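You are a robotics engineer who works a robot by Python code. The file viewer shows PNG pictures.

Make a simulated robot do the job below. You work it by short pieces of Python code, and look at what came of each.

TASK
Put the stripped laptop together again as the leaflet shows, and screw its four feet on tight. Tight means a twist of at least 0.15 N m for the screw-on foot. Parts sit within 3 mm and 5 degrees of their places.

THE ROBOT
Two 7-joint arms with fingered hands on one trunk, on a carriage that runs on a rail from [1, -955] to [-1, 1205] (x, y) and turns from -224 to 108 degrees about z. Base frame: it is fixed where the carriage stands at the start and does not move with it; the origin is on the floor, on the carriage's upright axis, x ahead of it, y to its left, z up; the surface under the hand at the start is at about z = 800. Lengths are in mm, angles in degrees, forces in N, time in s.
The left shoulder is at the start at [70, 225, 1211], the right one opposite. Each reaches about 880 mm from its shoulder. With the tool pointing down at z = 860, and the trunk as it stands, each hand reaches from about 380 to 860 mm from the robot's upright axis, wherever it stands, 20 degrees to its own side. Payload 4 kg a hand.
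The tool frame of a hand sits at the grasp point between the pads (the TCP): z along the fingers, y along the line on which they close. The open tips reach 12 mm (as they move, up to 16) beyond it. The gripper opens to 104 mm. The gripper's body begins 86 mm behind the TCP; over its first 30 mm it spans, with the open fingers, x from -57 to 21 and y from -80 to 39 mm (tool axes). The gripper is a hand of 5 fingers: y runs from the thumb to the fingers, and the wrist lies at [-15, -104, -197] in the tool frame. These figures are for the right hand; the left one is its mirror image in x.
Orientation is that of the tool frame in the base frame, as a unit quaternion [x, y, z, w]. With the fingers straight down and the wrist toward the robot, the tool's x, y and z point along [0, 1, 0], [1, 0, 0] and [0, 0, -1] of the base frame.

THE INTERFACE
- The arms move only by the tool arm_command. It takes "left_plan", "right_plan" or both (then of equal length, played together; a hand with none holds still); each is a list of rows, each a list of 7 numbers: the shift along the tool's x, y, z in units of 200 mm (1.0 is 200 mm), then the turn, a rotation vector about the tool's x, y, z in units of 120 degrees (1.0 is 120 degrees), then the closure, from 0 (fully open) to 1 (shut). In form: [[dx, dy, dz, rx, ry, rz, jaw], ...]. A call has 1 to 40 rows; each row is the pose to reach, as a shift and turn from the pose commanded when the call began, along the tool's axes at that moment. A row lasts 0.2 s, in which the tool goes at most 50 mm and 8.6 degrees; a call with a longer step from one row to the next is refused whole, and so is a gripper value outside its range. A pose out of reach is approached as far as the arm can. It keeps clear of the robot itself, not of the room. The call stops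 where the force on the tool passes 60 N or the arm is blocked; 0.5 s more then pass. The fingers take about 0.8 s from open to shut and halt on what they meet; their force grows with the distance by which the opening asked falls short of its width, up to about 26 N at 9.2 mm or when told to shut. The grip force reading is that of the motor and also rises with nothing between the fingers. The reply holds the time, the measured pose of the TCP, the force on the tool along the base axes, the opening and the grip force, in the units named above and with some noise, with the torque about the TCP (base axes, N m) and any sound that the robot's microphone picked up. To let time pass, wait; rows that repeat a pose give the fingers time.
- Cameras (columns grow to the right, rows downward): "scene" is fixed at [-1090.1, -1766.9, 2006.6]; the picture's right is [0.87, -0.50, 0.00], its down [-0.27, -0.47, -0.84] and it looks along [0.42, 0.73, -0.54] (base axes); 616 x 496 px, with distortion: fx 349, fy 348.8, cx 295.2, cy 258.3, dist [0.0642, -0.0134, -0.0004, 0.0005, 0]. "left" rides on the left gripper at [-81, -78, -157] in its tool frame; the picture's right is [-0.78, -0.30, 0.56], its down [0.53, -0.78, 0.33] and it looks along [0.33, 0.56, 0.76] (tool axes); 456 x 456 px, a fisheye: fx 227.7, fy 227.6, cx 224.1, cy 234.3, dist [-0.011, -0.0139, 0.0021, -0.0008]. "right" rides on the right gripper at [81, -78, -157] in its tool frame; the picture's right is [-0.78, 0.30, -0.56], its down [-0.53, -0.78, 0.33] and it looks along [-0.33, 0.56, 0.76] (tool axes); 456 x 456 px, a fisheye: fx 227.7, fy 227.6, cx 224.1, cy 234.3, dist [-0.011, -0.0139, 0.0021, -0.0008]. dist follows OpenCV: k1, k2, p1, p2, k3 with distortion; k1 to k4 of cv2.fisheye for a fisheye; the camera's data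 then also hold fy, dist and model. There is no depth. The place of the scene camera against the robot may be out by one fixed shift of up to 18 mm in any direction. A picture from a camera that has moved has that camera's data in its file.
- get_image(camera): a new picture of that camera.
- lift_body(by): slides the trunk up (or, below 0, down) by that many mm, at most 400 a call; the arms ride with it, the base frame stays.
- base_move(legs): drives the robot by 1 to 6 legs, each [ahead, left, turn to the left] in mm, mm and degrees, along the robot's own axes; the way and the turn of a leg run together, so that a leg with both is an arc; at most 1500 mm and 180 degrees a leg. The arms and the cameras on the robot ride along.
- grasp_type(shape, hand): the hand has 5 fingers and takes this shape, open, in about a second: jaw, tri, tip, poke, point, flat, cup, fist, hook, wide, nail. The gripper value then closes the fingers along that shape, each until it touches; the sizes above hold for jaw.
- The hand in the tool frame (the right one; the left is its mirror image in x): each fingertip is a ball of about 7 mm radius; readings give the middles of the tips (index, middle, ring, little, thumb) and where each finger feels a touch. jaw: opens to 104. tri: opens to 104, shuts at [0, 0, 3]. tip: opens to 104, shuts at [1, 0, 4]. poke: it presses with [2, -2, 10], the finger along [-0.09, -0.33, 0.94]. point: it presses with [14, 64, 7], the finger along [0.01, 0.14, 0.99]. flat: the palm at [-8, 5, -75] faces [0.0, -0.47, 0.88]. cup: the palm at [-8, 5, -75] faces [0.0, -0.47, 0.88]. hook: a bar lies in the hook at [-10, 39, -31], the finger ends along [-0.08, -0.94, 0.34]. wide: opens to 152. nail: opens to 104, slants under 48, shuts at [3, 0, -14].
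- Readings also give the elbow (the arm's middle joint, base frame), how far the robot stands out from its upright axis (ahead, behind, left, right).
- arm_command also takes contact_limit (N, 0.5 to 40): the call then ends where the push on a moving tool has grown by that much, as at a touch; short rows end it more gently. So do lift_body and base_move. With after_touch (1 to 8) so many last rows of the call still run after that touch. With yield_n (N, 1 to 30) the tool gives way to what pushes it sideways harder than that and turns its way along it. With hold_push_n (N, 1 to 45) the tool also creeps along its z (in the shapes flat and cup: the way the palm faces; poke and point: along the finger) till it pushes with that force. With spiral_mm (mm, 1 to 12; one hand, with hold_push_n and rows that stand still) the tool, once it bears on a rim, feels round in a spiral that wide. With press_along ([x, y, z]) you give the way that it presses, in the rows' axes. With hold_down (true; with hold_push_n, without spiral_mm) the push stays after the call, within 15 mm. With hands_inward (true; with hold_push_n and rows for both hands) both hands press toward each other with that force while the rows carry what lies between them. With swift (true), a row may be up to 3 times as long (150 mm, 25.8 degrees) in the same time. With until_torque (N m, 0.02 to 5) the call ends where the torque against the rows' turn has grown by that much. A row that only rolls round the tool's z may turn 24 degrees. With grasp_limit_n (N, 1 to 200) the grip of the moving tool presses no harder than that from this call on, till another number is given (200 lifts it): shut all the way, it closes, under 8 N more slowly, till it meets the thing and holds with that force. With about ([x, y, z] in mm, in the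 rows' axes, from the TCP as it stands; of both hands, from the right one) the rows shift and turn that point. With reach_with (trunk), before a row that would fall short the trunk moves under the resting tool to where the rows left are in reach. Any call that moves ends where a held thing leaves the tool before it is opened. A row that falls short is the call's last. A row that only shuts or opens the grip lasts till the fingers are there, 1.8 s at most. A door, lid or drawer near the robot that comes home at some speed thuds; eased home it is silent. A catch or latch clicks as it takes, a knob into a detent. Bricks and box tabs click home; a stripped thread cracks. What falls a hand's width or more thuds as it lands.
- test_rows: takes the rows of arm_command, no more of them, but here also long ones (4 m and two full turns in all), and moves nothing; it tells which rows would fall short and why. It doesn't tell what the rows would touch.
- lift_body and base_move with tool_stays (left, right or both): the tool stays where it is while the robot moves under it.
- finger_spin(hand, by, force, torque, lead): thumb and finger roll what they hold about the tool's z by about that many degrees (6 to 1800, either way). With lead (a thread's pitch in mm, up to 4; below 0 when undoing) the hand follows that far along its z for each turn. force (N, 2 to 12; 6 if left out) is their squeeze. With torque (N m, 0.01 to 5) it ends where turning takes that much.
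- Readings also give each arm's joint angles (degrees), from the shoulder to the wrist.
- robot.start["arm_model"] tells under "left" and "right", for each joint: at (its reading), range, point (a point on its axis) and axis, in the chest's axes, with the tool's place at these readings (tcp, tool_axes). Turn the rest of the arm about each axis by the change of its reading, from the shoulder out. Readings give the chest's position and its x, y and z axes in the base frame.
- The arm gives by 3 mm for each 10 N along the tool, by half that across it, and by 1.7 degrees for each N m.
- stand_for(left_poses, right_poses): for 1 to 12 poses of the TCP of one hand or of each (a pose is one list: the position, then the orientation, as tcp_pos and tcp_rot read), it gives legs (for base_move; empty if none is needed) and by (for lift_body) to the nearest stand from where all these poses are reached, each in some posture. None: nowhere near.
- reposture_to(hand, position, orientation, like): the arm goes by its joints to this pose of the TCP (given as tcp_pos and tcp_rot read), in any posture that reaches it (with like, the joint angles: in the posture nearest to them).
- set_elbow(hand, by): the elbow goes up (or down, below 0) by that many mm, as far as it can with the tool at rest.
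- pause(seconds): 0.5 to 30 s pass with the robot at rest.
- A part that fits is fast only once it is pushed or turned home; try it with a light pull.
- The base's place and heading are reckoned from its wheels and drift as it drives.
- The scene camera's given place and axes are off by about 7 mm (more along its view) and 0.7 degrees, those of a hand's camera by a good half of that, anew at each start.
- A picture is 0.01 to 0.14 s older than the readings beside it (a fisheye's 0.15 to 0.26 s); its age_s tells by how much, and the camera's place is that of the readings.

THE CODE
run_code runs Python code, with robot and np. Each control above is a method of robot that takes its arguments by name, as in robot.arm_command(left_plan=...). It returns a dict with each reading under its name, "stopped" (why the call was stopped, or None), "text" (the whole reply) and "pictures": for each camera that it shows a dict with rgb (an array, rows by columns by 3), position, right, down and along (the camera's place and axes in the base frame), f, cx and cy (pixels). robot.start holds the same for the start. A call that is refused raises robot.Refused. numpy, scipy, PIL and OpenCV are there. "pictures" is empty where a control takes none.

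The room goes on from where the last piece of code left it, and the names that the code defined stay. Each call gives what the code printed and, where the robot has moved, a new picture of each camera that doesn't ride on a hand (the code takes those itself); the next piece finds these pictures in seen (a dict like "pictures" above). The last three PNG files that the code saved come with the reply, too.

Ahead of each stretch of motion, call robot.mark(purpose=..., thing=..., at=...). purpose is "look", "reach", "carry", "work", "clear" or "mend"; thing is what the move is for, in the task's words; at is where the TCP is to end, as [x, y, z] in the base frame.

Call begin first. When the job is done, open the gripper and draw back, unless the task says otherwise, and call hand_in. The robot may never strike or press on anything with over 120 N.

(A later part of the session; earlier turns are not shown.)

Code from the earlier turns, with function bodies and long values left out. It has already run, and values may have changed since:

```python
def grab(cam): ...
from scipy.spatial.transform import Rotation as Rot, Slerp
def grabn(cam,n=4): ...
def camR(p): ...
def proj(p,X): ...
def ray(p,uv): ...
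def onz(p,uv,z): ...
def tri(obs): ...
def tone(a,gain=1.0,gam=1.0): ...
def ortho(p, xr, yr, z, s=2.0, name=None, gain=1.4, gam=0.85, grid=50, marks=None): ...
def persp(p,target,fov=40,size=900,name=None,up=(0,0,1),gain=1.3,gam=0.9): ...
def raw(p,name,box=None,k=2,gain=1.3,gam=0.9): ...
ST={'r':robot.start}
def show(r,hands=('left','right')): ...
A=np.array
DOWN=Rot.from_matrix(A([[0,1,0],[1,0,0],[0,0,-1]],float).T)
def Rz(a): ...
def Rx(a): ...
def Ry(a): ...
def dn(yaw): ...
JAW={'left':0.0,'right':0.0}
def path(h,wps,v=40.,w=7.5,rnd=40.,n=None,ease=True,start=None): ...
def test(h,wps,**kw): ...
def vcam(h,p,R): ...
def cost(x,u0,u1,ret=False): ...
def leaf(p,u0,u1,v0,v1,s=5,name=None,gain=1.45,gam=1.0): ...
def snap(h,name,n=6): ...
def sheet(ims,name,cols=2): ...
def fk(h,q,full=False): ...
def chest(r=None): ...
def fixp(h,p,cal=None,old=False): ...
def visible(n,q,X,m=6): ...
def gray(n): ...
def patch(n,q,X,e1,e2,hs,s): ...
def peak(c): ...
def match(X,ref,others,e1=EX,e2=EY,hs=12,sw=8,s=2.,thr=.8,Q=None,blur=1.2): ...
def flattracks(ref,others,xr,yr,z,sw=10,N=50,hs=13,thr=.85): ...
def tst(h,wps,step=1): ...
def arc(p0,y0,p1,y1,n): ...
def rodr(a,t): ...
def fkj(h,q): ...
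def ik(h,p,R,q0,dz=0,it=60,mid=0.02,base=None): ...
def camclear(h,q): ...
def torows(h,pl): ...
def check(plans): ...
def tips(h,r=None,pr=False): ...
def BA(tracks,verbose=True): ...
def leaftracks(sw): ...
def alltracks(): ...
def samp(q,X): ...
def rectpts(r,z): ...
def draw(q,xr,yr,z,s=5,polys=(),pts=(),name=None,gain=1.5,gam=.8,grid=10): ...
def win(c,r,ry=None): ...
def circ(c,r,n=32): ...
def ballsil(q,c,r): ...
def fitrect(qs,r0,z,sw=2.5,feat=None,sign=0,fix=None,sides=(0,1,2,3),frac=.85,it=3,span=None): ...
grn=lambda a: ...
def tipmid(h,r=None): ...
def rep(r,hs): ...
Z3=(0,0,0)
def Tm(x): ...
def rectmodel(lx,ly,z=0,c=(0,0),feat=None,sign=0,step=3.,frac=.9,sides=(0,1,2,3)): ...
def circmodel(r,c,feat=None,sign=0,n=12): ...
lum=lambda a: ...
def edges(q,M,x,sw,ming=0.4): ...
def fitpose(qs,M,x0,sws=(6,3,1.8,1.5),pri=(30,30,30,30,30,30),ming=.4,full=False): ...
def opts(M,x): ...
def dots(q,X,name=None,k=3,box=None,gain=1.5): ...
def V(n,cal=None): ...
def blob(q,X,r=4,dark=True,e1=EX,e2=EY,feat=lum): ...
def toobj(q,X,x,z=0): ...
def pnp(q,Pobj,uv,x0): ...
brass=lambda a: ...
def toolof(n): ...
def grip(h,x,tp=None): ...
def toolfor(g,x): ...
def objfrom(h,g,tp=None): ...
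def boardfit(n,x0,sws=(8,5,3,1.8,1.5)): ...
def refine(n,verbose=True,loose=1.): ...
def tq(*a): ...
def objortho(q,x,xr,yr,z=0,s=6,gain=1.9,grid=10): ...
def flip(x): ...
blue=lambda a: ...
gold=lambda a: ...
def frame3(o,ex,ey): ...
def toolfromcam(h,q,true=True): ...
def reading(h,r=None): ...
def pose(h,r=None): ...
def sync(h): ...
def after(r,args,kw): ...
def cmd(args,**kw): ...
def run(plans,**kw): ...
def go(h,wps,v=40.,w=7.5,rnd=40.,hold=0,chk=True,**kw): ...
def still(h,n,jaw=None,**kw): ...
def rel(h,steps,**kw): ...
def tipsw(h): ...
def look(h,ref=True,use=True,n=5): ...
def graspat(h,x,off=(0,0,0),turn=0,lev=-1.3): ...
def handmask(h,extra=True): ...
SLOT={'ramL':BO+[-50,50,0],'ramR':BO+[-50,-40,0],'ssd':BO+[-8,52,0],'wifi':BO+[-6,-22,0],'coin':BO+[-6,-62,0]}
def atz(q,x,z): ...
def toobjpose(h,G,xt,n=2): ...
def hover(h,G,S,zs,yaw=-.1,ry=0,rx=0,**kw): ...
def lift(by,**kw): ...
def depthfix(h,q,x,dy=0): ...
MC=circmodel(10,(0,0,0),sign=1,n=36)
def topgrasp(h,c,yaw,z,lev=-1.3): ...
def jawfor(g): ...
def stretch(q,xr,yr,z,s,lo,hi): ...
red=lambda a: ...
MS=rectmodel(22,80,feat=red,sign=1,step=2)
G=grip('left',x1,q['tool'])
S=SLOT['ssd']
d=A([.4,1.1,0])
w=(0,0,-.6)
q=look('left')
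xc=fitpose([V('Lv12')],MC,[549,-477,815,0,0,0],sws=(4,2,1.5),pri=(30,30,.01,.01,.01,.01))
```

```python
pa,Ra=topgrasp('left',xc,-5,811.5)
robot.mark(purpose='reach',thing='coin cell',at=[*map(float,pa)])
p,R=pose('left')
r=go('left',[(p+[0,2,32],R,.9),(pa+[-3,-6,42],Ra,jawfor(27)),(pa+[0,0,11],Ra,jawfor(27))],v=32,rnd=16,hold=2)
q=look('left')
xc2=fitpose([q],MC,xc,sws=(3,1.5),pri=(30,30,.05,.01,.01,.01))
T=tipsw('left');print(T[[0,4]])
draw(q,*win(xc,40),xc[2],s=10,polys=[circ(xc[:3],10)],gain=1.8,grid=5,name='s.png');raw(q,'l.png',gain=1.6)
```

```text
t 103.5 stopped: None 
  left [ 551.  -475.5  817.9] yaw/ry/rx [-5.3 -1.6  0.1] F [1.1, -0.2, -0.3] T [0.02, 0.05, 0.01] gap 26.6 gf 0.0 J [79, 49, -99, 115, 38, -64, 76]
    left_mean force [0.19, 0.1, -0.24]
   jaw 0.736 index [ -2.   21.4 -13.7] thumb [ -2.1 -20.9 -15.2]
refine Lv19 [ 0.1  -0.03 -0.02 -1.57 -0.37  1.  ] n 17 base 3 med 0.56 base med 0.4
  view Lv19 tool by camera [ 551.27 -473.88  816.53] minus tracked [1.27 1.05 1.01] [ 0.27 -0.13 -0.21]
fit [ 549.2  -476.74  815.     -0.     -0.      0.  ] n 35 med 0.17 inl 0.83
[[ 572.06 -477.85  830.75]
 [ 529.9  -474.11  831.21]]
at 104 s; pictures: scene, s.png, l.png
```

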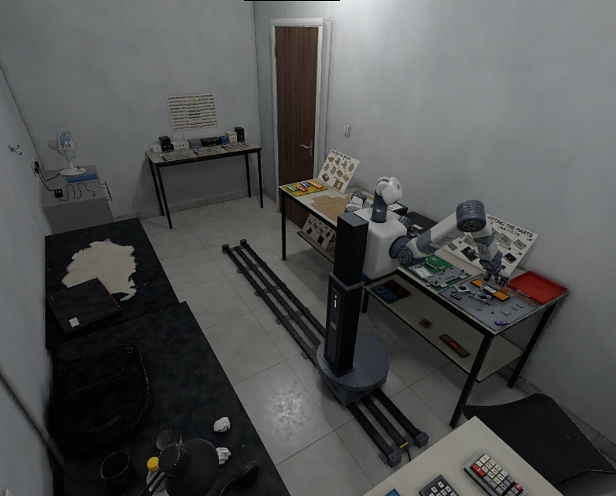

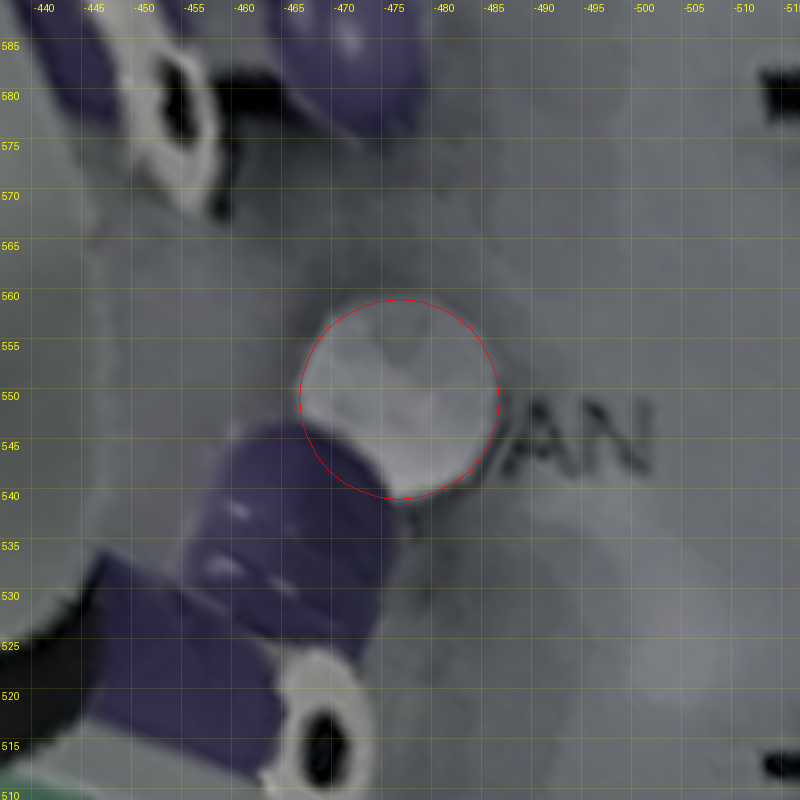

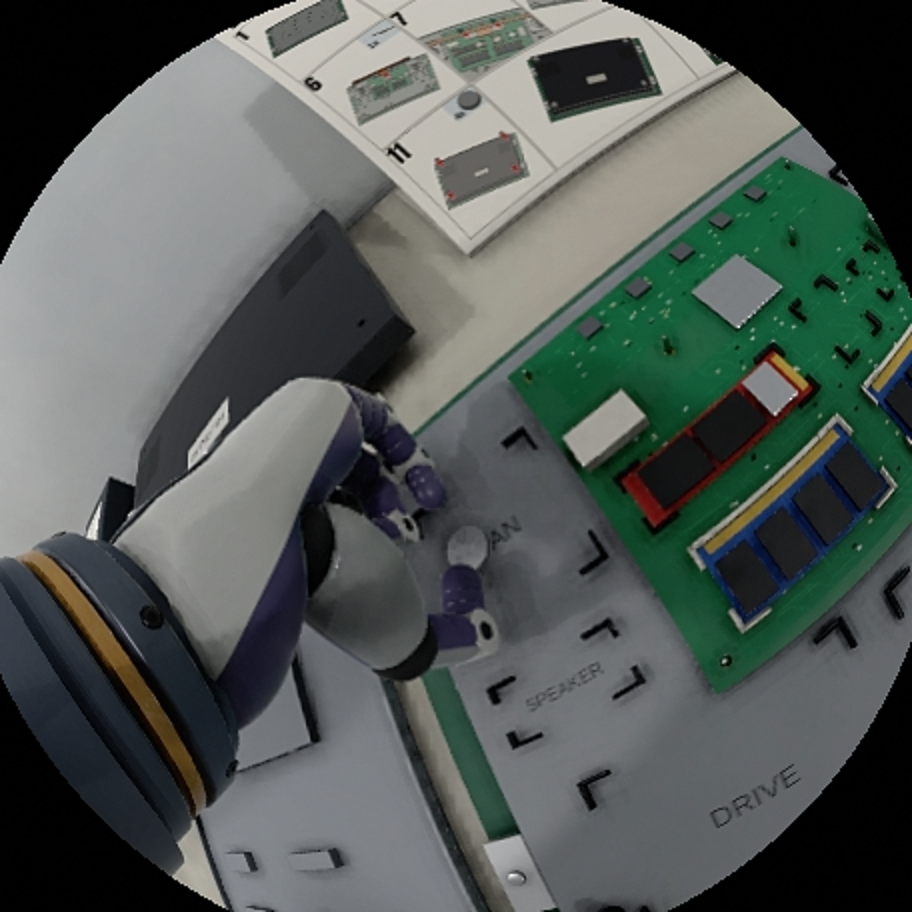

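```python
NAIL={'left':A([-2.6,-1.0,-7.]),'right':A([2.6,-1.0,-7.])}
def descend(h,pa,Ra,zs,lim=2.5,j=None):
    return run({h:[(pa+[0,0,z],Ra,JAW[h] if j is None else j) for z in zs]},contact_limit=lim)
pa,Ra=topgrasp('left',xc2,-5,811.8)
r=descend('left',pa,Ra,(7,4,2,.5,-1,-2.5,-4))
r=still('left',2,hold_push_n=3)
r=still('left',1,jaw=1.,hold_push_n=3,grasp_limit_n=5)
q=look('left',use=False);raw(q,'l.png',k=6,box=(185,220,285,320),gain=2)
```

```text
t 105.1 stopped: stopped in row 6 (left hand): the force on the tool changed by as much as was asked; the commanded pose now lies on the row's line, as far along as the tool got 
  left [ 550.8 -476.9  807.2] yaw/ry/rx [-5.1 -1.3 -0.2] F [-0.6, 0.9, 0.6] T [0.01, 0.0, 0.01] gap 27.3 gf 0.0 J [79, 49, -100, 114, 37, -63, 78]
   jaw 0.736 index [ -1.5  21.3 -14.4] thumb [ -2.6 -22.5 -15.3]
t 105.9 stopped: None 
  left [ 551.1 -476.6  806.8] yaw/ry/rx [-5.1 -1.3 -0.2] F [-0.6, 0.2, 3.4] T [0.0, -0.01, 0.04] gap 27.7 gf 0.0 J [79, 49, -100, 114, 37, -63, 78]
    left_mean force [-0.62, 0.16, 2.5]
    left_touch [[-5.9, 16.8, -6.2], None, None, None, [0.5, -23.0, -6.7]]
   jaw 0.736 index [ -1.5  21.3 -14.4] thumb [ -2.6 -22.5 -15.3]
t 106.6 stopped: None 
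  left [ 550.2 -476.9  805.9] yaw/ry/rx [-5.1 -1.3 -0.2] F [-0.5, 0.6, 4.2] T [0.0, 0.03, 0.04] gap 17.2 gf 1.0 J [79, 49, -100, 114, 37, -63, 78]
    left_touch [[-4.9, 9.0, -8.5], None, None, None, [-1.3, -16.8, -8.1]]
   jaw 1.000 index [ -3.3  13.9 -13.6] thumb [ -2.1 -16.7 -15.3]
refine Lv20 [ 0.11 -0.06 -0.02 -0.11  0.62  2.05] n 15 base 3 med 0.47 base med 0.29
  view Lv20 tool by camera [ 550.42 -475.24  805.82] minus tracked [ 0.33  1.38 -0.98] [0.03 0.1  0.03]
at 107 s; pictures: scene, l.png
```

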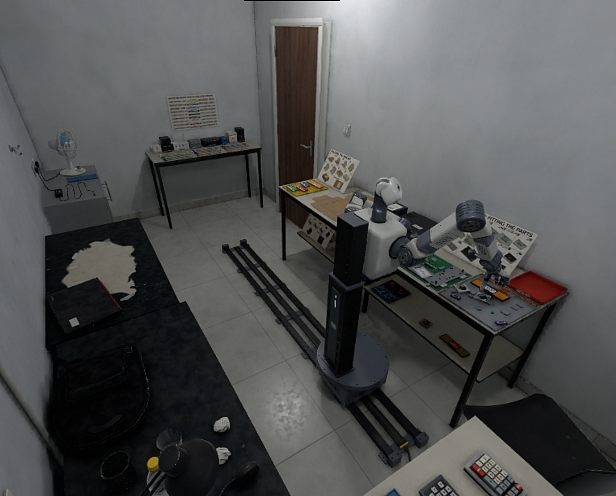

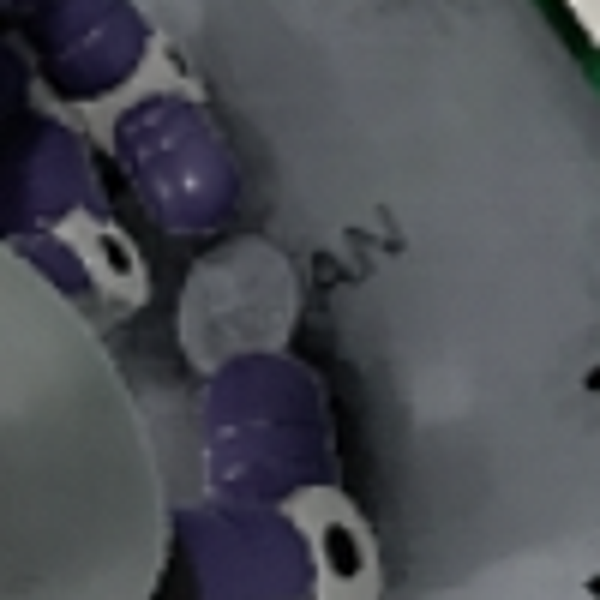

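```python
NAIL={'left':A([-2.6,-1.0,-6.2]),'right':A([2.6,-1.0,-6.2])}
r=still('left',2,hold_push_n=3,grasp_limit_n=5)
q=look('left')
x1=fitpose([q],MC,xc2,sws=(3,1.5),pri=(30,30,.05,.01,.01,.01));G=grip('left',x1,q['tool']);print(G[0],tipmid('left'))
raw(q,'l.png',k=6,box=(185,220,285,320),gain=2)
if ST['r']['left_grasp_force']>2.5:
    S=SLOT['coin'];pT,RT=toolfor(G,[S[0],S[1],825,5,0,0])
    robot.mark(purpose='carry',thing='coin cell',at=[*map(float,pT-[0,0,5])])
    p,R=pose('left')
    pl=[(p+[0,0,d],R,1.) for d in(6,16)]
    pl+=path('left',[(p+[-3,-15,38],R),(pT+[3,30,26],RT),(pT+[0,0,12],RT),(pT,RT)],v=48,rnd=20,start=pl[-1]);pl+=[pl[-1]]*2
    check({'left':pl});r=run({'left':pl})
    q=look('left')
    x2=fitpose([q],MC,objfrom('left',G),sws=(3,1.5),pri=(30,30,.05,.01,.01,.01));print(depthfix('left',q,x2))
    draw(q,*win(S,30,30),818.5,s=14,polys=[circ(x2[:3],10),rectpts((*S[:2],0,21,21),818.5)],name='s.png',gain=2.2,grid=5)
```

```text
t 107.5 stopped: None 
  left [ 549.9 -476.2  806.2] yaw/ry/rx [-5.  -1.5 -0.2] F [0.5, 1.2, 4.3] T [0.02, -0.01, -0.03] gap 13.5 gf 5.1 J [79, 49, -100, 114, 37, -63, 78]
    left_mean force [-0.46, 0.6, 3.0]
    left_touch [[-1.9, 9.0, -7.2], None, None, None, [0.0, -11.1, -8.0]]
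   jaw 1.000 index [ -3.   14.7 -13.3] thumb [ -2.2 -16.3 -14.6]
refine Lv21 [ 0.08 -0.08 -0.13 -0.72  0.33  0.72] n 16 base 3 med 0.48 base med 0.38
  view Lv21 tool by camera [ 550.67 -474.95  806.16] minus tracked [ 0.46  1.1  -0.23] [-0.01  0.2  -0.07]
fit [ 549.92 -477.06  815.     -0.     -0.      0.  ] n 31 med 0.16 inl 0.84
[-2.19 -0.38 -8.85] [ -2.6   -0.8  -13.95]
t 110.2 stopped: None 
  left [ 521.4 -696.6  816.8] yaw/ry/rx [ 0.3 -1.1  0.3] F [-1.3, 0.1, 0.1] T [0.0, 0.01, -0.01] gap 13.7 gf 4.7 J [78, 12, -97, 101, 38, -86, 96]
    left_mean force [0.22, -0.27, -0.11]
    left_touch [[-1.1, 9.1, -7.6], None, None, None, [0.2, -11.0, -8.1]]
   jaw 1.000 index [ -4.8  14.2 -12.5] thumb [ -2.2 -16.3 -14.6]
refine Lv22 [-0.28 -0.22 -0.41  0.55  1.22  0.04] n 50 base 13 med 0.31 base med 0.47
  view Lv22 tool by camera [ 521.36 -698.74  815.22] minus tracked [-1.91 -1.   -0.94] [ 0.33  0.07 -0.11]
fit [ 520.75 -701.32  824.05    4.89    0.07    0.33] n 32 med 0.26 inl 0.84
(array([ 520.1 , -701.93,  825.21,    4.89,    0.07,    0.33]), array([ -3.17,  -1.05, -10.02]))
at 110 s; pictures: scene, l.png, s.png
```

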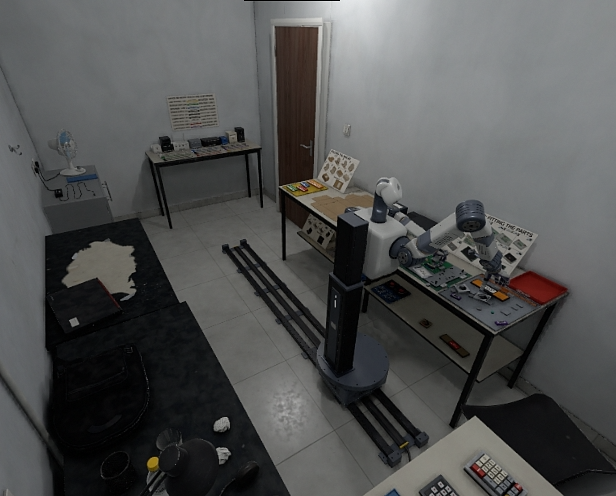

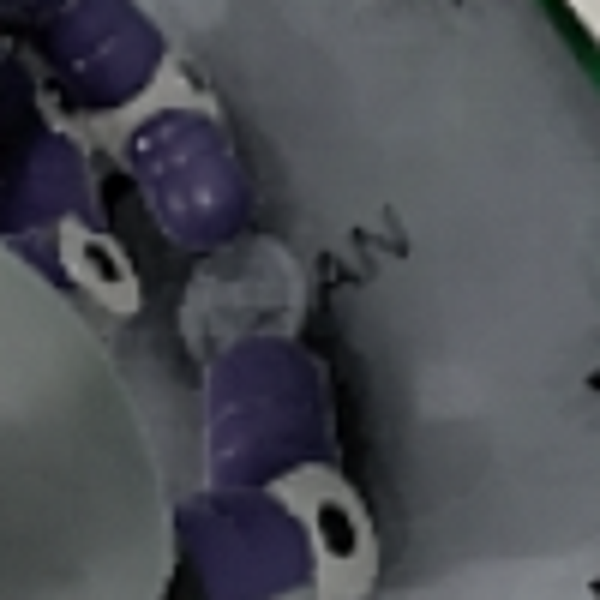

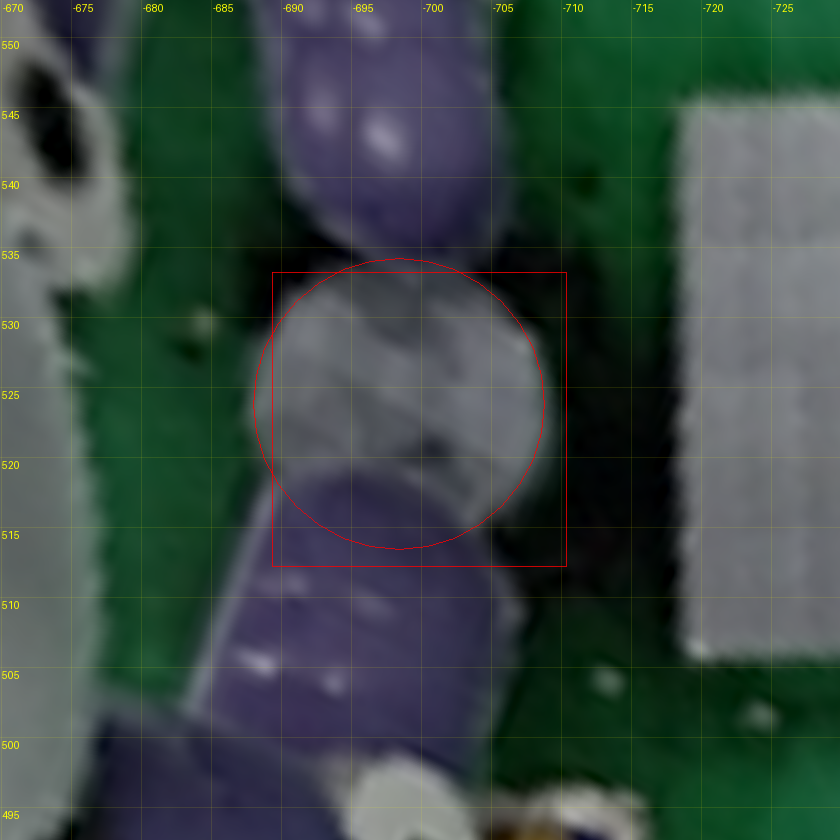

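```python
d=A([S[0]-x2[0]+.1,S[1]-x2[1]+.1,0]);print(d)
r=rel('left',[(d+[0,0,-z],Z3,None) for z in(1,2.5,4,5.5,7)],contact_limit=2.5)
q=look('left')
x2=fitpose([q],MC,objfrom('left',G),sws=(3,1.5),pri=(30,30,.05,.01,.01,.01))
draw(q,*win(S,30,30),818.5,s=14,polys=[circ(x2[:3],10),rectpts((*S[:2],0,21,21),818.5)],name='s.png',gain=3,grid=5)
```

```text
[2.05 1.52 0.  ]
t 111.6 stopped: stopped in row 4 (left hand): the force on the tool changed by as much as was asked; the commanded pose now lies on the row's line, as far along as the tool got 
  left [ 524.7 -696.2  812.5] yaw/ry/rx [ 0.3 -1.1  0.3] F [0.3, -0.6, 0.0] T [0.04, 0.0, 0.02] gap 13.8 gf 4.7 J [78, 12, -98, 100, 38, -85, 96]
    left_touch [[-1.8, 8.5, -8.1], None, None, None, [-1.4, -10.0, -8.0]]
   jaw 1.000 index [ -3.3  13.6 -13.5] thumb [ -2.2 -16.3 -14.6]
refine Lv23 [-0.   -0.02 -0.03  0.82  0.99 -0.22] n 48 base 13 med 0.28 base med 0.58
  view Lv23 tool by camera [ 524.48 -696.71  811.44] minus tracked [-0.68 -0.37 -0.86] [-0.1  -0.   -0.06]
fit [ 523.4  -700.03  820.27    5.32    0.05    0.31] n 29 med 0.36 inl 0.62
at 112 s; pictures: scene, s.png
```

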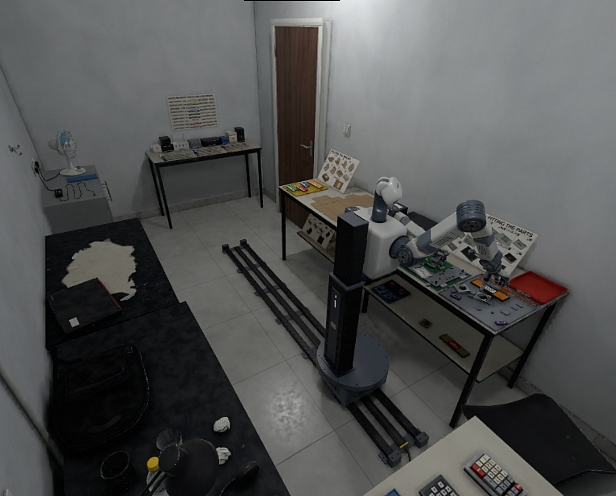

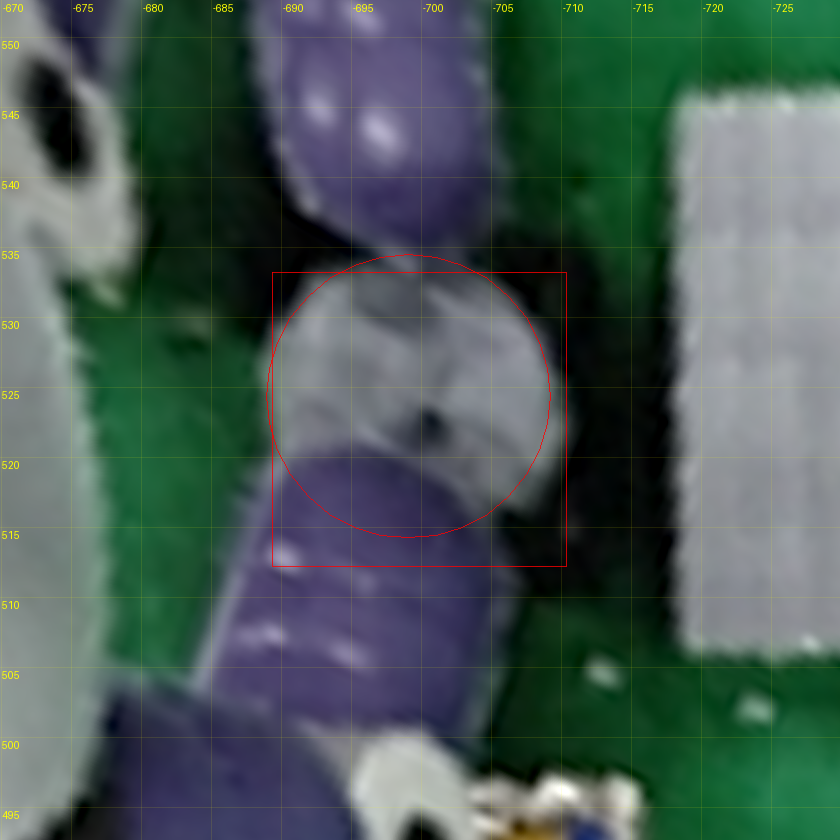

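```python
def releasepress(h,d,w,gap,rise=7,tilt=(0,-2,0),lim=9,depth=8,jp=.97):
    d=A(d,float)
    r=rel(h,[(d,Z3,jawfor(gap)),(d+[0,0,rise*.6],Z3,jawfor(gap)),(d+[0,0,rise],tilt,jp)])
    r=rel(h,[((0,0,-z),Z3,None) for z in np.arange(2.5,rise+depth,1.5)],contact_limit=lim)
    return r
robot.mark(purpose='work',thing='coin cell',at=[524,-697,812])
r=releasepress('left',(-.5,0,0),Z3,25,rise=6)
q=look('left');print(tipsw('left')[[0,4]])
draw(q,*win(S,30,30),818.5,s=14,polys=[rectpts((*S[:2],0,21,21),818.5)],name='s.png',gain=3,grid=5)
```

```text
t 113.3 stopped: None 
  left [ 524.2 -697.2  818.7] yaw/ry/rx [ 0.4 -3.3 -0.2] F [-0.1, 0.1, 0.3] T [-0.01, 0.0, -0.02] gap 12.1 gf 0.0 J [78, 12, -98, 102, 36, -86, 98]
   jaw 0.970 index [ -3.   11.5 -13.2] thumb [ -3.2 -14.6 -15.6]
t 115.6 stopped: stopped in row 8 (left hand): the force on the tool changed by as much as was asked; the commanded pose now lies on the row's line, as far along as the tool got ['heard: snap']
  left [ 525.2 -699.2  813.5] yaw/ry/rx [ 0.2 -3.4 -0.3] F [-1.3, 1.1, 4.6] T [-0.05, -0.03, -0.01] gap 3.9 gf 0.1 J [77, 11, -98, 101, 35, -86, 98]
    left_touch [[-6.8, 5.0, -7.5], None, None, None, [-1.2, -9.8, -7.2]]
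   jaw 0.970 index [ -4.5   9.  -12.8] thumb [ -2.1  -8.7 -14.7]
refine Lv24 [-0.06 -0.04  0.03 -0.31 -0.17  1.26] n 50 base 13 med 0.28 base med 0.41
  view Lv24 tool by camera [ 524.27 -698.8   811.95] minus tracked [ 0.09  0.38 -1.13] [-0.04  0.01 -0.02]
[[ 532.52 -703.19  825.28]
 [ 514.73 -700.86  826.13]]
at 116 s; pictures: scene, s.png
```

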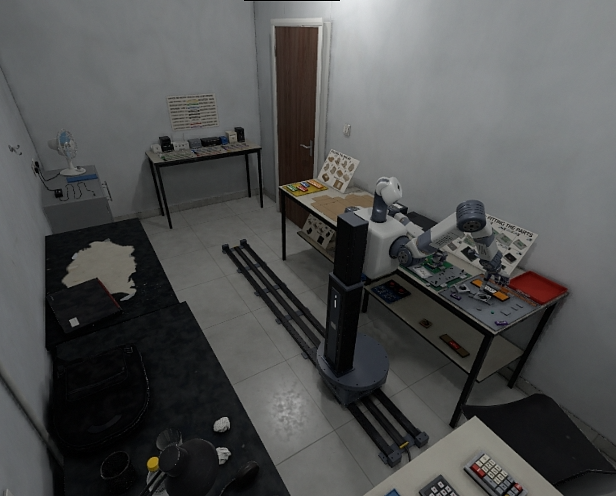

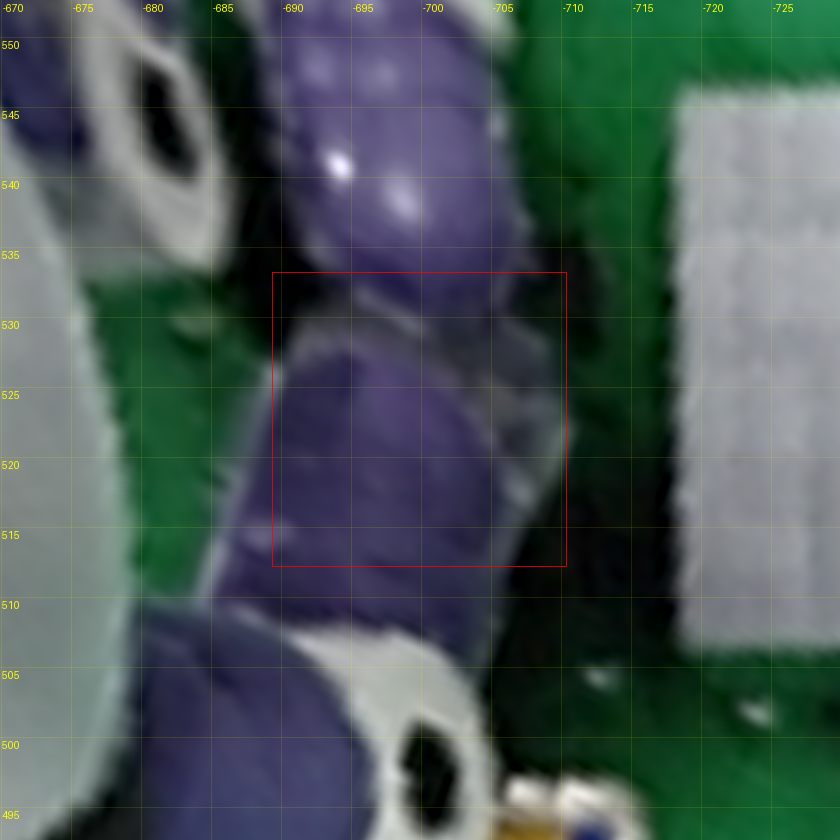

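```python
MW=rectmodel(30,22,feat=gold,sign=1,step=2)
MWs=rectmodel(19.5,17.5,z=1.7,c=(-1.5,0),feat=blue,sign=1,step=2)
xw=fitpose([V(n) for n in('LD','Lv3','Lv5','Lv9','Lv11','Lv12')],MW,[361.5,-540.5,813.5,160.3,0,0],sws=(2.5,1.5),pri=(30,30,30,30,.1,.1))
for n in('Lv11','Lv12','LD'): print(fitrect([V(n)],(363,-541,-19.7,19.5,17.5),815.3,sw=2,feat=blue,sign=1))
S=SLOT['wifi'];W=A([365,-541.8,0]);p0=pose('left')[0]
for y0,y1 in((70,-90),(-110,90),(-200,0),(-20,-180)):
    print(y0,y1,tst('left',[(p0+[0,0,30],dn(0))]+arc(p0+[0,0,30],0,W+[0,0,845],y0,10)+[(W+[0,0,806],dn(y0)),(W+[0,0,845],dn(y0))]+arc(W+[0,0,845],y0,[S[0],S[1],845],y1,12)+[((S[0],S[1],810),dn(y1))]))
draw(V('Lv11'),*win(xw,28),813.5,s=14,polys=[rectpts((*xw[:2],xw[3],30,22),xw[2])],name='s.png',gain=1.8,grid=5)
```

```text
fit [ 361.16 -540.3   812.84  160.17    0.01    0.02] n 264 med 0.31 inl 0.70
(array([ 362.92, -540.49,  -19.66,   20.5 ,   18.1 ]), 0.02)
(array([ 362.63, -539.87,  -19.5 ,   19.85,   16.75]), 0.1)
(array([ 363.23, -540.34,  -19.56,   20.61,   16.93]), 0.07)
70 -90 left hand would fall short: row 11, 12, 13 (row 11: joint 6, 7 at its end (1 is at the shoulder); short by 20.0 mm and 6.0 degrees; another posture of the arm reaches the last pose; with reach_with the robot looks for a place from which the rows are in reach)
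-110 90 every row is in reach
-200 0 every row is in reach
-20 -180 left hand would fall short: row 11, 13 (row 11: joint 4 at its end (1 is at the shoulder); short by 12.0 mm and 1.0 degrees; another posture of the arm reaches the last pose; with reach_with the robot looks for a place from which the rows are in reach)
at 116 s; pictures: scene, s.png
```

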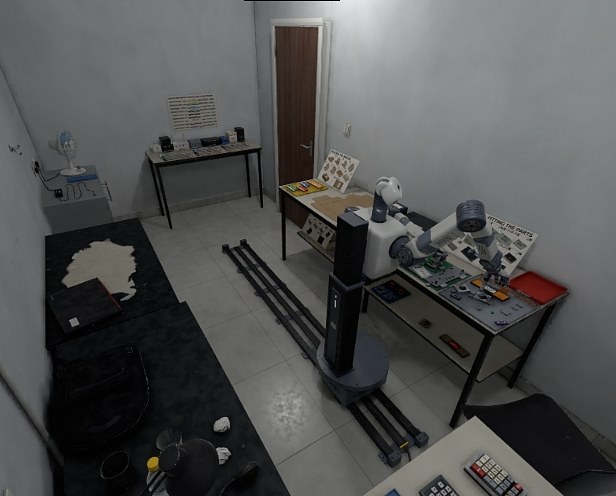

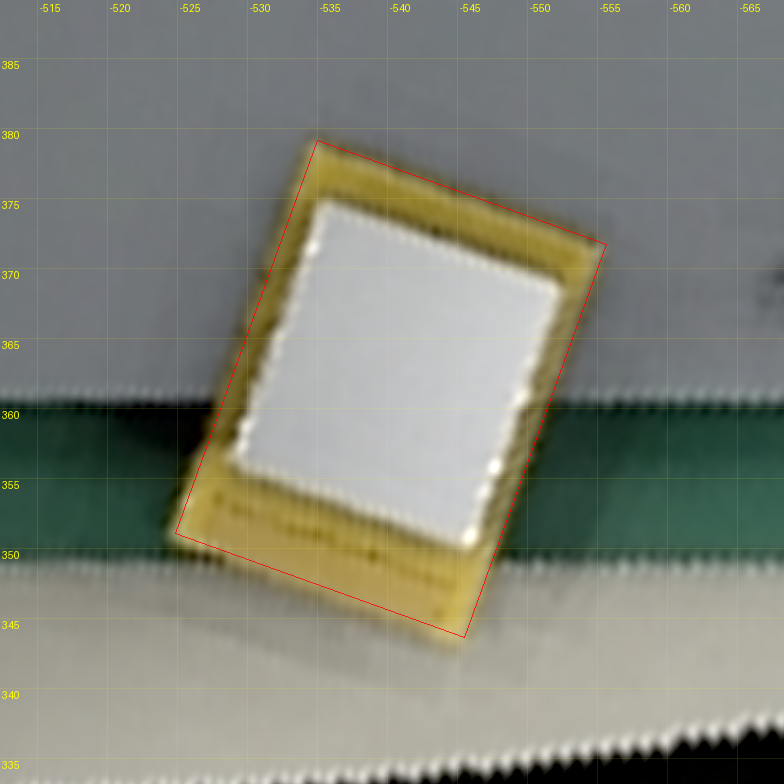

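```python
W=A([365.2,-541.8,0])
robot.mark(purpose='reach',thing='wireless card',at=[365,-542,806])
r=lift(80)
p0=pose('left')[0]
for y0,y1 in((70,-90),):
    print(y0,y1,tst('left',arc(p0,0,W+[0,0,835],y0,10)+[(W+[0,0,806],dn(y0)),(W+[0,0,835],dn(y0))]+arc(W+[0,0,835],y0,[S[0],S[1],835],y1,12)+[((S[0],S[1],810),dn(y1))]))
```

```text
t 117.1 stopped: None 
  left [ 525.  -699.5  889.4] yaw/ry/rx [ 0.2 -3.2  0. ] F [-0.9, -0.9, -0.6] T [-0.02, -0.01, 0.05] gap 4.5 gf 0.1 J [77, 11, -99, 101, 35, -85, 98]
  right [  405.5 -1068.9  1039.7] yaw/ry/rx [-1.1  0.2 -0.1] F [0.4, 0.4, 0.3] T [0.0, 0.03, -0.02] gap 103.4 gf 0.2 J [-4, 146, -33, 128, 32, 1, 102]
70 -90 left hand would fall short: row 10, 11, 12 (row 10: joint 6, 7 at its end (1 is at the shoulder); short by 12.0 mm and 4.0 degrees; another posture of the arm reaches the last pose; with reach_with the robot looks for a place from which the rows are in reach)
at 117 s; pictures: scene
```

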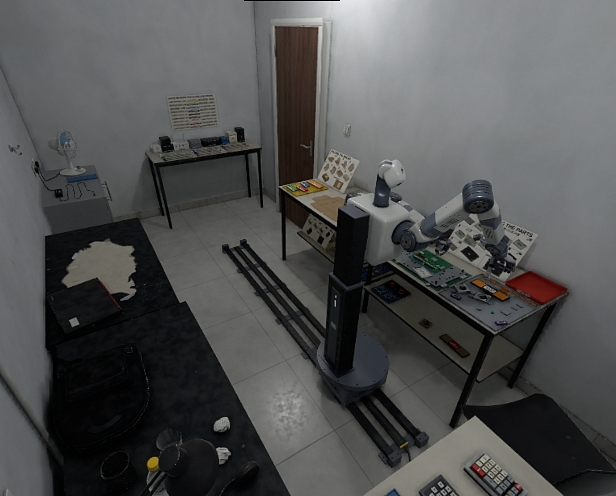

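```python
for lean in(6,10,-6,-10):
    Tt=Rot.from_euler('y',lean,degrees=True)
    wp=arc(p0,0,W+[0,0,835],70,10)+[(W+[0,0,806],dn(70)),(W+[0,0,835],dn(70))]+arc(W+[0,0,835],70,[S[0],S[1],835],-90,12)+[((S[0],S[1],810),dn(-90))]
    print(lean,tst('left',[(p,R*Tt) for p,R in wp])[:150])
for q0 in([77,11,-99,101,35,-85,98],[20,20,-40,110,0,-100,100]):
    print(ik('left',W+[0,0,806],dn(70),q0))
```

```text
6 every row is in reach
10 every row is in reach
-6 left hand would fall short: row 10, 11, 12, 13 (row 10: joint 6, 7 at its end (1 is at the shoulder); short by 23.0 mm and 7.0 degrees; another postur
-10 every row is in reach
(array([  66.16,   18.09, -106.6 ,  114.91,   54.92, -114.  ,  171.  ]), np.float64(15.371861664248938), array([ 376.15, -327.67, 1072.66]))
(array([ -10.15,  -18.66,  -29.64,  114.86,  -62.4 , -108.11,   75.26]), np.float64(8.038873388460929e-14), array([  34.18, -526.15,  894.04]))
at 117 s; pictures: scene
```

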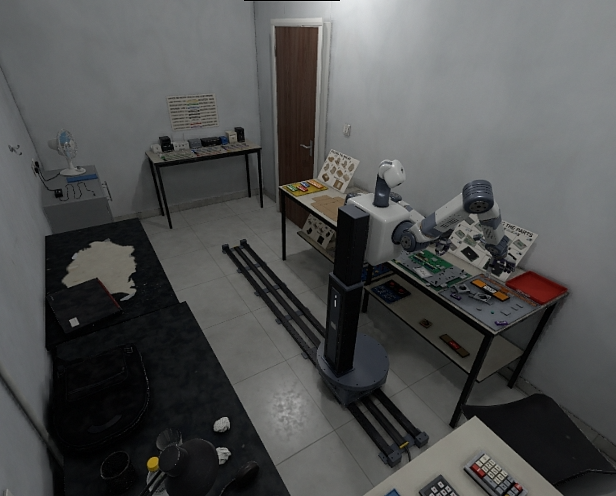

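```python
Tt=Rot.from_euler('y',8,degrees=True)
def leangrasp(h,c,yaw,z,Tt,lev=-1.3):
    Rt=Rz(yaw)*Ry(lev)*DOWN*Tt;ball=NAIL[h]+[0,0,-8.]
    return A([c[0],c[1],z+8.])-Rt.apply(ball),Rt
xw=A([361.5,-540.2,813.3,160.3,0,0]);W=xw[:3]+Tm(xw)[1].apply([-3,0,0])
pa,Ra=leangrasp('left',W,70.3,811.8,Tt)
r=go('left',[(pa+[8,-8,36],Rz(-4)*Ra,jawfor(30)),(pa+[0,0,11],Ra,jawfor(30))],v=40,w=8,rnd=20,hold=2)
q=look('left')
xw2=fitpose([q],MW,xw,sws=(3,1.5),pri=(30,30,.05,30,.01,.01))
T=tipsw('left');print(T[[0,4]])
draw(q,*win(xw,40),xw[2],s=10,polys=[rectpts((*xw2[:2],xw2[3],30,22),xw2[2])],gain=1.8,grid=5,name='s.png');raw(q,'l.png',gain=1.6)
```

```text
t 119.9 stopped: None 
  left [ 360.  -535.6  817.8] yaw/ry/rx [70.   7.2  4.2] F [-0.4, -0.3, 0.4] T [-0.01, -0.03, -0.01] gap 30.6 gf 0.0 J [74, 15, -111, 112, 69, -112, 172]
    left_mean force [-0.14, 0.21, -0.02]
   jaw 0.708 index [ -2.3  23.2 -13.7] thumb [ -2.7 -22.8 -15.2]
refine Lv25 [ 0.15  0.12  0.08 -1.3   0.42  1.66] n 4 base 4 med 0.28 base med 0.28
  view Lv25 tool by camera [ 358.48 -535.13  817.02] minus tracked [-2.    3.31 -0.11] [0.1  0.22 0.16]
fit [ 362.11 -540.03  813.3   160.52    0.      0.  ] n 38 med 0.24 inl 0.76
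[[ 370.14 -514.98  830.78]
 [ 355.31 -558.55  831.14]]
at 120 s; pictures: scene, s.png, l.png
```

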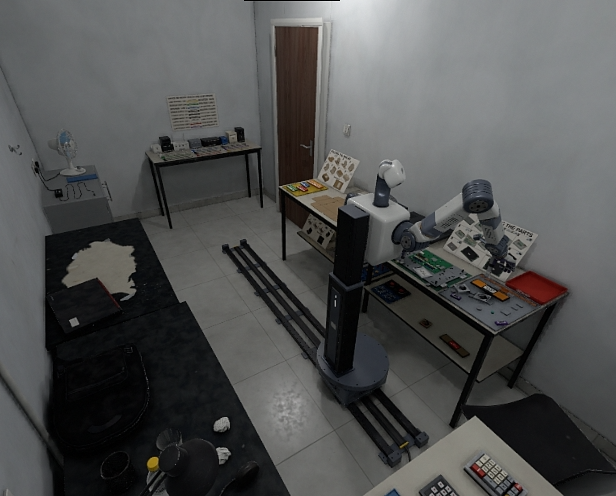

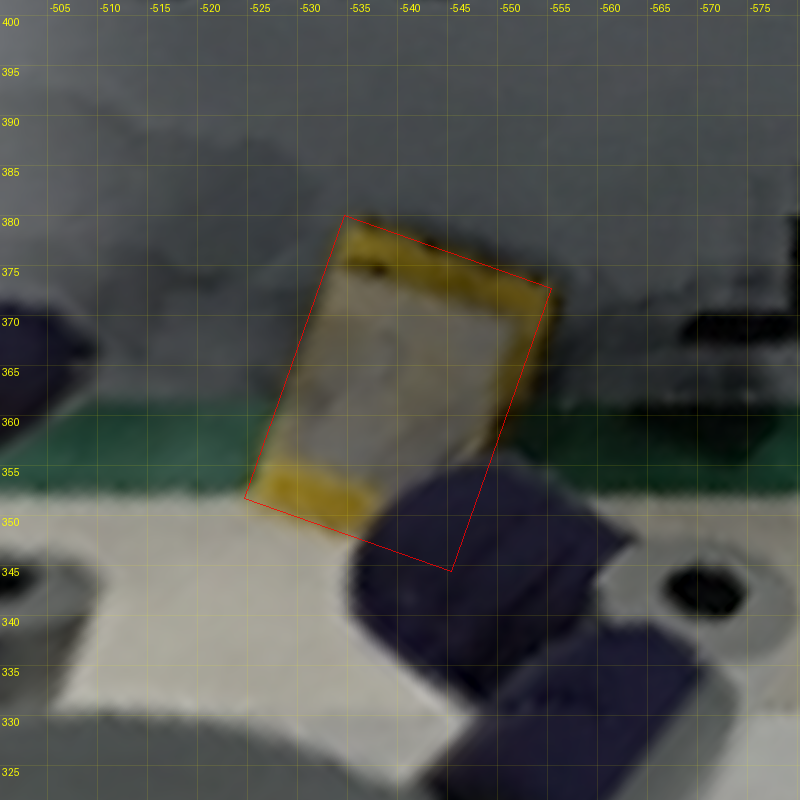

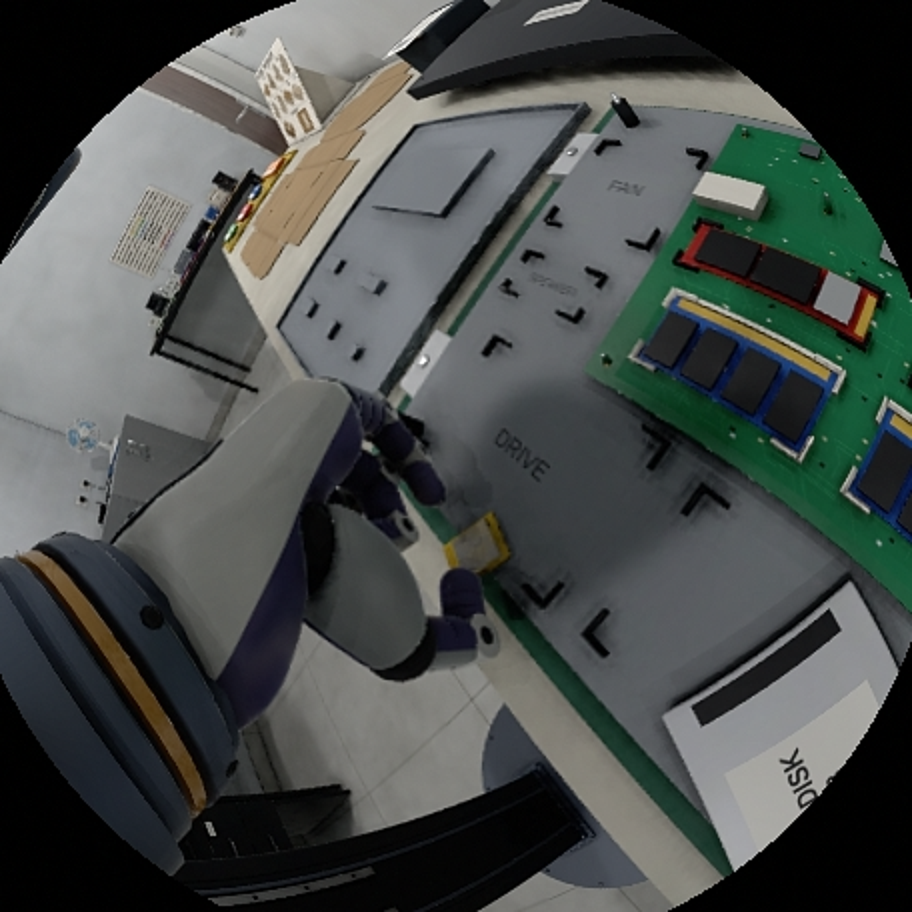

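```python
xw=A([361.7,-539.9,813.3,160.4,0,0]);W=xw[:3]+Tm(xw)[1].apply([-3,0,0])
pa,Ra=leangrasp('left',W,70.3,811.8,Tt)
check({'left':[(pa+[0,0,z],Ra,JAW['left']) for z in(7,4,2,0,-2)]})
r=descend('left',pa,Ra,(7,4,2,.5,-1,-2.5,-4))
r=still('left',2,hold_push_n=2.5)
q=look('left',use=False);print(tipsw('left')[[0,4]])
draw(q,*win(xw,40),xw[2],s=10,polys=[rectpts((*xw[:2],xw[3],30,22),xw[2])],gain=2.2,grid=5,name='s.png')
```

```text
t 122.1 stopped: stopped in row 7 (left hand): the force on the tool changed by as much as was asked; the commanded pose now lies on the row's line, as far along as the tool got 
  left [ 361.5 -539.3  807.6] yaw/ry/rx [70.   6.9  3.9] F [0.7, -0.4, 2.1] T [0.03, 0.01, -0.02] gap 30.6 gf 0.0 J [74, 14, -113, 110, 68, -111, 173]
    left_touch [[-6.1, 18.3, -7.1], None, None, None, [-7.2, -26.8, -8.5]]
   jaw 0.708 index [ -2.   21.5 -13. ] thumb [ -2.7 -22.8 -15.2]
t 122.7 stopped: None 
  left [ 361.6 -539.2  807.6] yaw/ry/rx [70.   6.9  4. ] F [0.2, 0.2, 2.4] T [0.01, -0.01, 0.01] gap 30.5 gf 0.0 J [74, 14, -113, 110, 68, -111, 173]
    left_mean force [0.55, -0.17, 1.97]
    left_touch [[-5.6, 18.5, -6.0], None, None, None, [-6.6, -26.0, -8.3]]
   jaw 0.708 index [ -2.   21.5 -13. ] thumb [ -2.7 -22.8 -15.2]
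refine Lv26 [ 0.19  0.03 -0.02 -0.56  1.4   1.79] n 4 base 4 med 0.23 base med 0.23
  view Lv26 tool by camera [ 361.18 -539.63  806.38] minus tracked [-1.39 -0.01 -1.26] [-0.14  0.03  0.12]
[[ 373.25 -520.95  820.77]
 [ 359.14 -563.    821.77]]
at 123 s; pictures: scene, s.png
```

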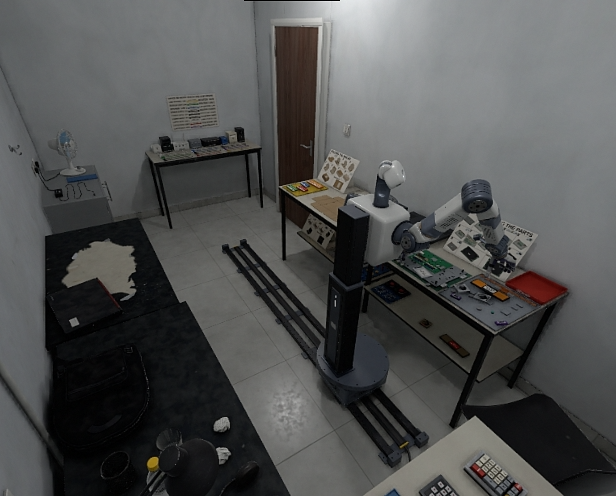

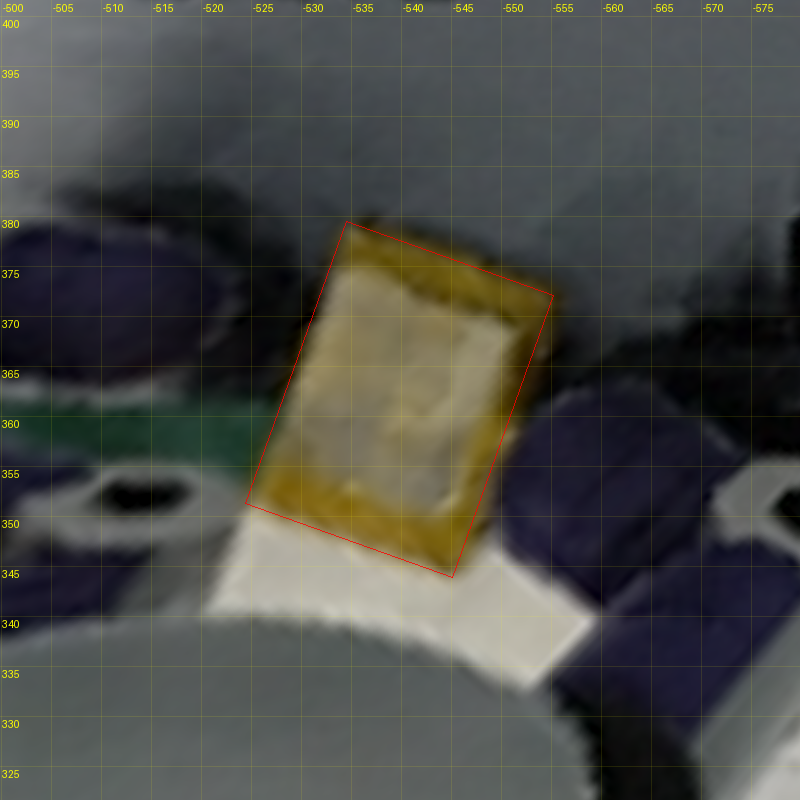

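```python
r=still('left',3,jaw=1.,hold_push_n=2.5,grasp_limit_n=5)
q=look('left')
x1=fitpose([q],MW,xw,sws=(3,1.5),pri=(30,30,.05,30,.01,.01));G=grip('left',x1,q['tool']);print(G[0],tipmid('left'))
draw(q,*win(xw,40),xw[2],s=10,polys=[rectpts((*x1[:2],x1[3],30,22),x1[2])],gain=2.2,grid=5,name='s.png')
```

```text
t 123.8 stopped: None 
  left [ 361.3 -539.3  807.2] yaw/ry/rx [70.   6.9  3.9] F [-0.2, -1.5, 2.5] T [0.01, 0.01, -0.02] gap 18.5 gf 5.4 J [74, 14, -113, 110, 68, -111, 173]
    left_mean force [0.21, 0.61, 2.86]
    left_touch [[-1.0, 10.2, -8.2], None, None, None, [-0.3, -11.8, -9.0]]
   jaw 1.000 index [ -2.2  15.3 -14.2] thumb [ -3.3 -17.4 -14.9]
refine Lv27 [ 0.15  0.06  0.01 -0.95  0.61  1.96] n 4 base 4 med 0.23 base med 0.23
  view Lv27 tool by camera [ 361.32 -538.86  806.39] minus tracked [-0.96  0.85 -0.83] [-0.05  0.01  0.12]
fit [ 361.83 -540.59  813.3   159.48    0.      0.  ] n 38 med 0.12 inl 0.92
[-0.13 -1.31 -7.02] [ -2.75  -1.05 -14.55]
at 124 s; pictures: scene, s.png
```

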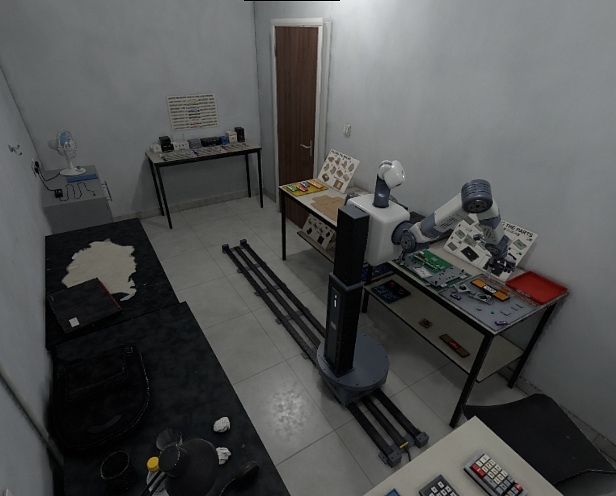

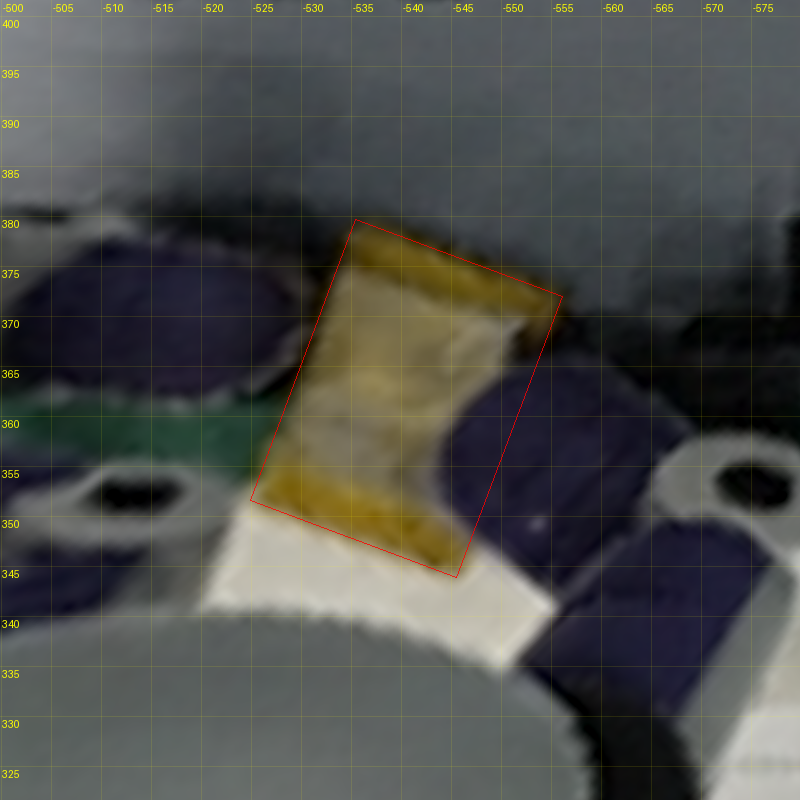

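```python
S=SLOT['wifi'];pT,RT=toolfor(G,[S[0],S[1],823.5,-.1,0,0]);print(pT)
robot.mark(purpose='carry',thing='wireless card',at=[*map(float,pT-[0,0,5])])
p,R=pose('left')
pl=[(p+[d*.15,0,d],R,1.) for d in(6,16)]
mid=lambda f:Rz(-159.6*f)*R
pl+=path('left',[(p+[22,-6,26],mid(.1)),((p+pT)/2+[0,0,21],mid(.55)),(pT+[-5,4,14],mid(.96)),(pT,RT)],v=48,w=12,rnd=12,start=pl[-1]);pl+=[pl[-1]]*2
print(len(pl));check({'left':pl});r=run({'left':pl},swift=True)
q=look('left')
x2=fitpose([q],MW,objfrom('left',G),sws=(3,1.5),pri=(30,30,.05,30,.5,.5));print(depthfix('left',q,x2))
draw(q,*win(S,35,35),818.5,s=13,polys=[rectpts((*x2[:2],x2[3],30,22),x2[2]),rectpts((*S[:2],0,31.2,23.2),818.5)],name='s.png',gain=2.4,grid=5)
```

```text
[ 523.79 -661.35  816.59]
19
t 128.0 stopped: None 
  left [ 524.3 -663.5  815.5] yaw/ry/rx [-89.5  -7.8  -1.1] F [0.2, -0.5, -0.4] T [0.01, -0.01, -0.01] gap 16.9 gf 3.8 J [102, 7, -147, 88, 30, 9, 58]
    left_mean force [0.15, 0.27, 0.13]
    left_touch [[0.9, 10.1, -8.3], None, None, None, [0.1, -12.1, -8.0]]
   jaw 1.000 index [ -2.2  15.3 -14.2] thumb [ -3.4 -16.8 -15.3]
refine Lv28 [ 0.06  0.1  -0.    0.2   1.27  0.87] n 34 base 14 med 0.19 base med 0.24
  view Lv28 tool by camera [ 525.09 -662.15  814.64] minus tracked [ 1.3  -0.8  -1.95] [ 0.16 -0.09 -0.16]
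fit [ 522.84 -661.38  821.56    0.76   -0.45    0.02] n 38 med 0.36 inl 0.68
(array([ 522.72, -661.28,  821.72,    0.76,   -0.45,    0.02]), array([-1.37, -0.75, -7.35]))
at 128 s; pictures: scene, s.png
```

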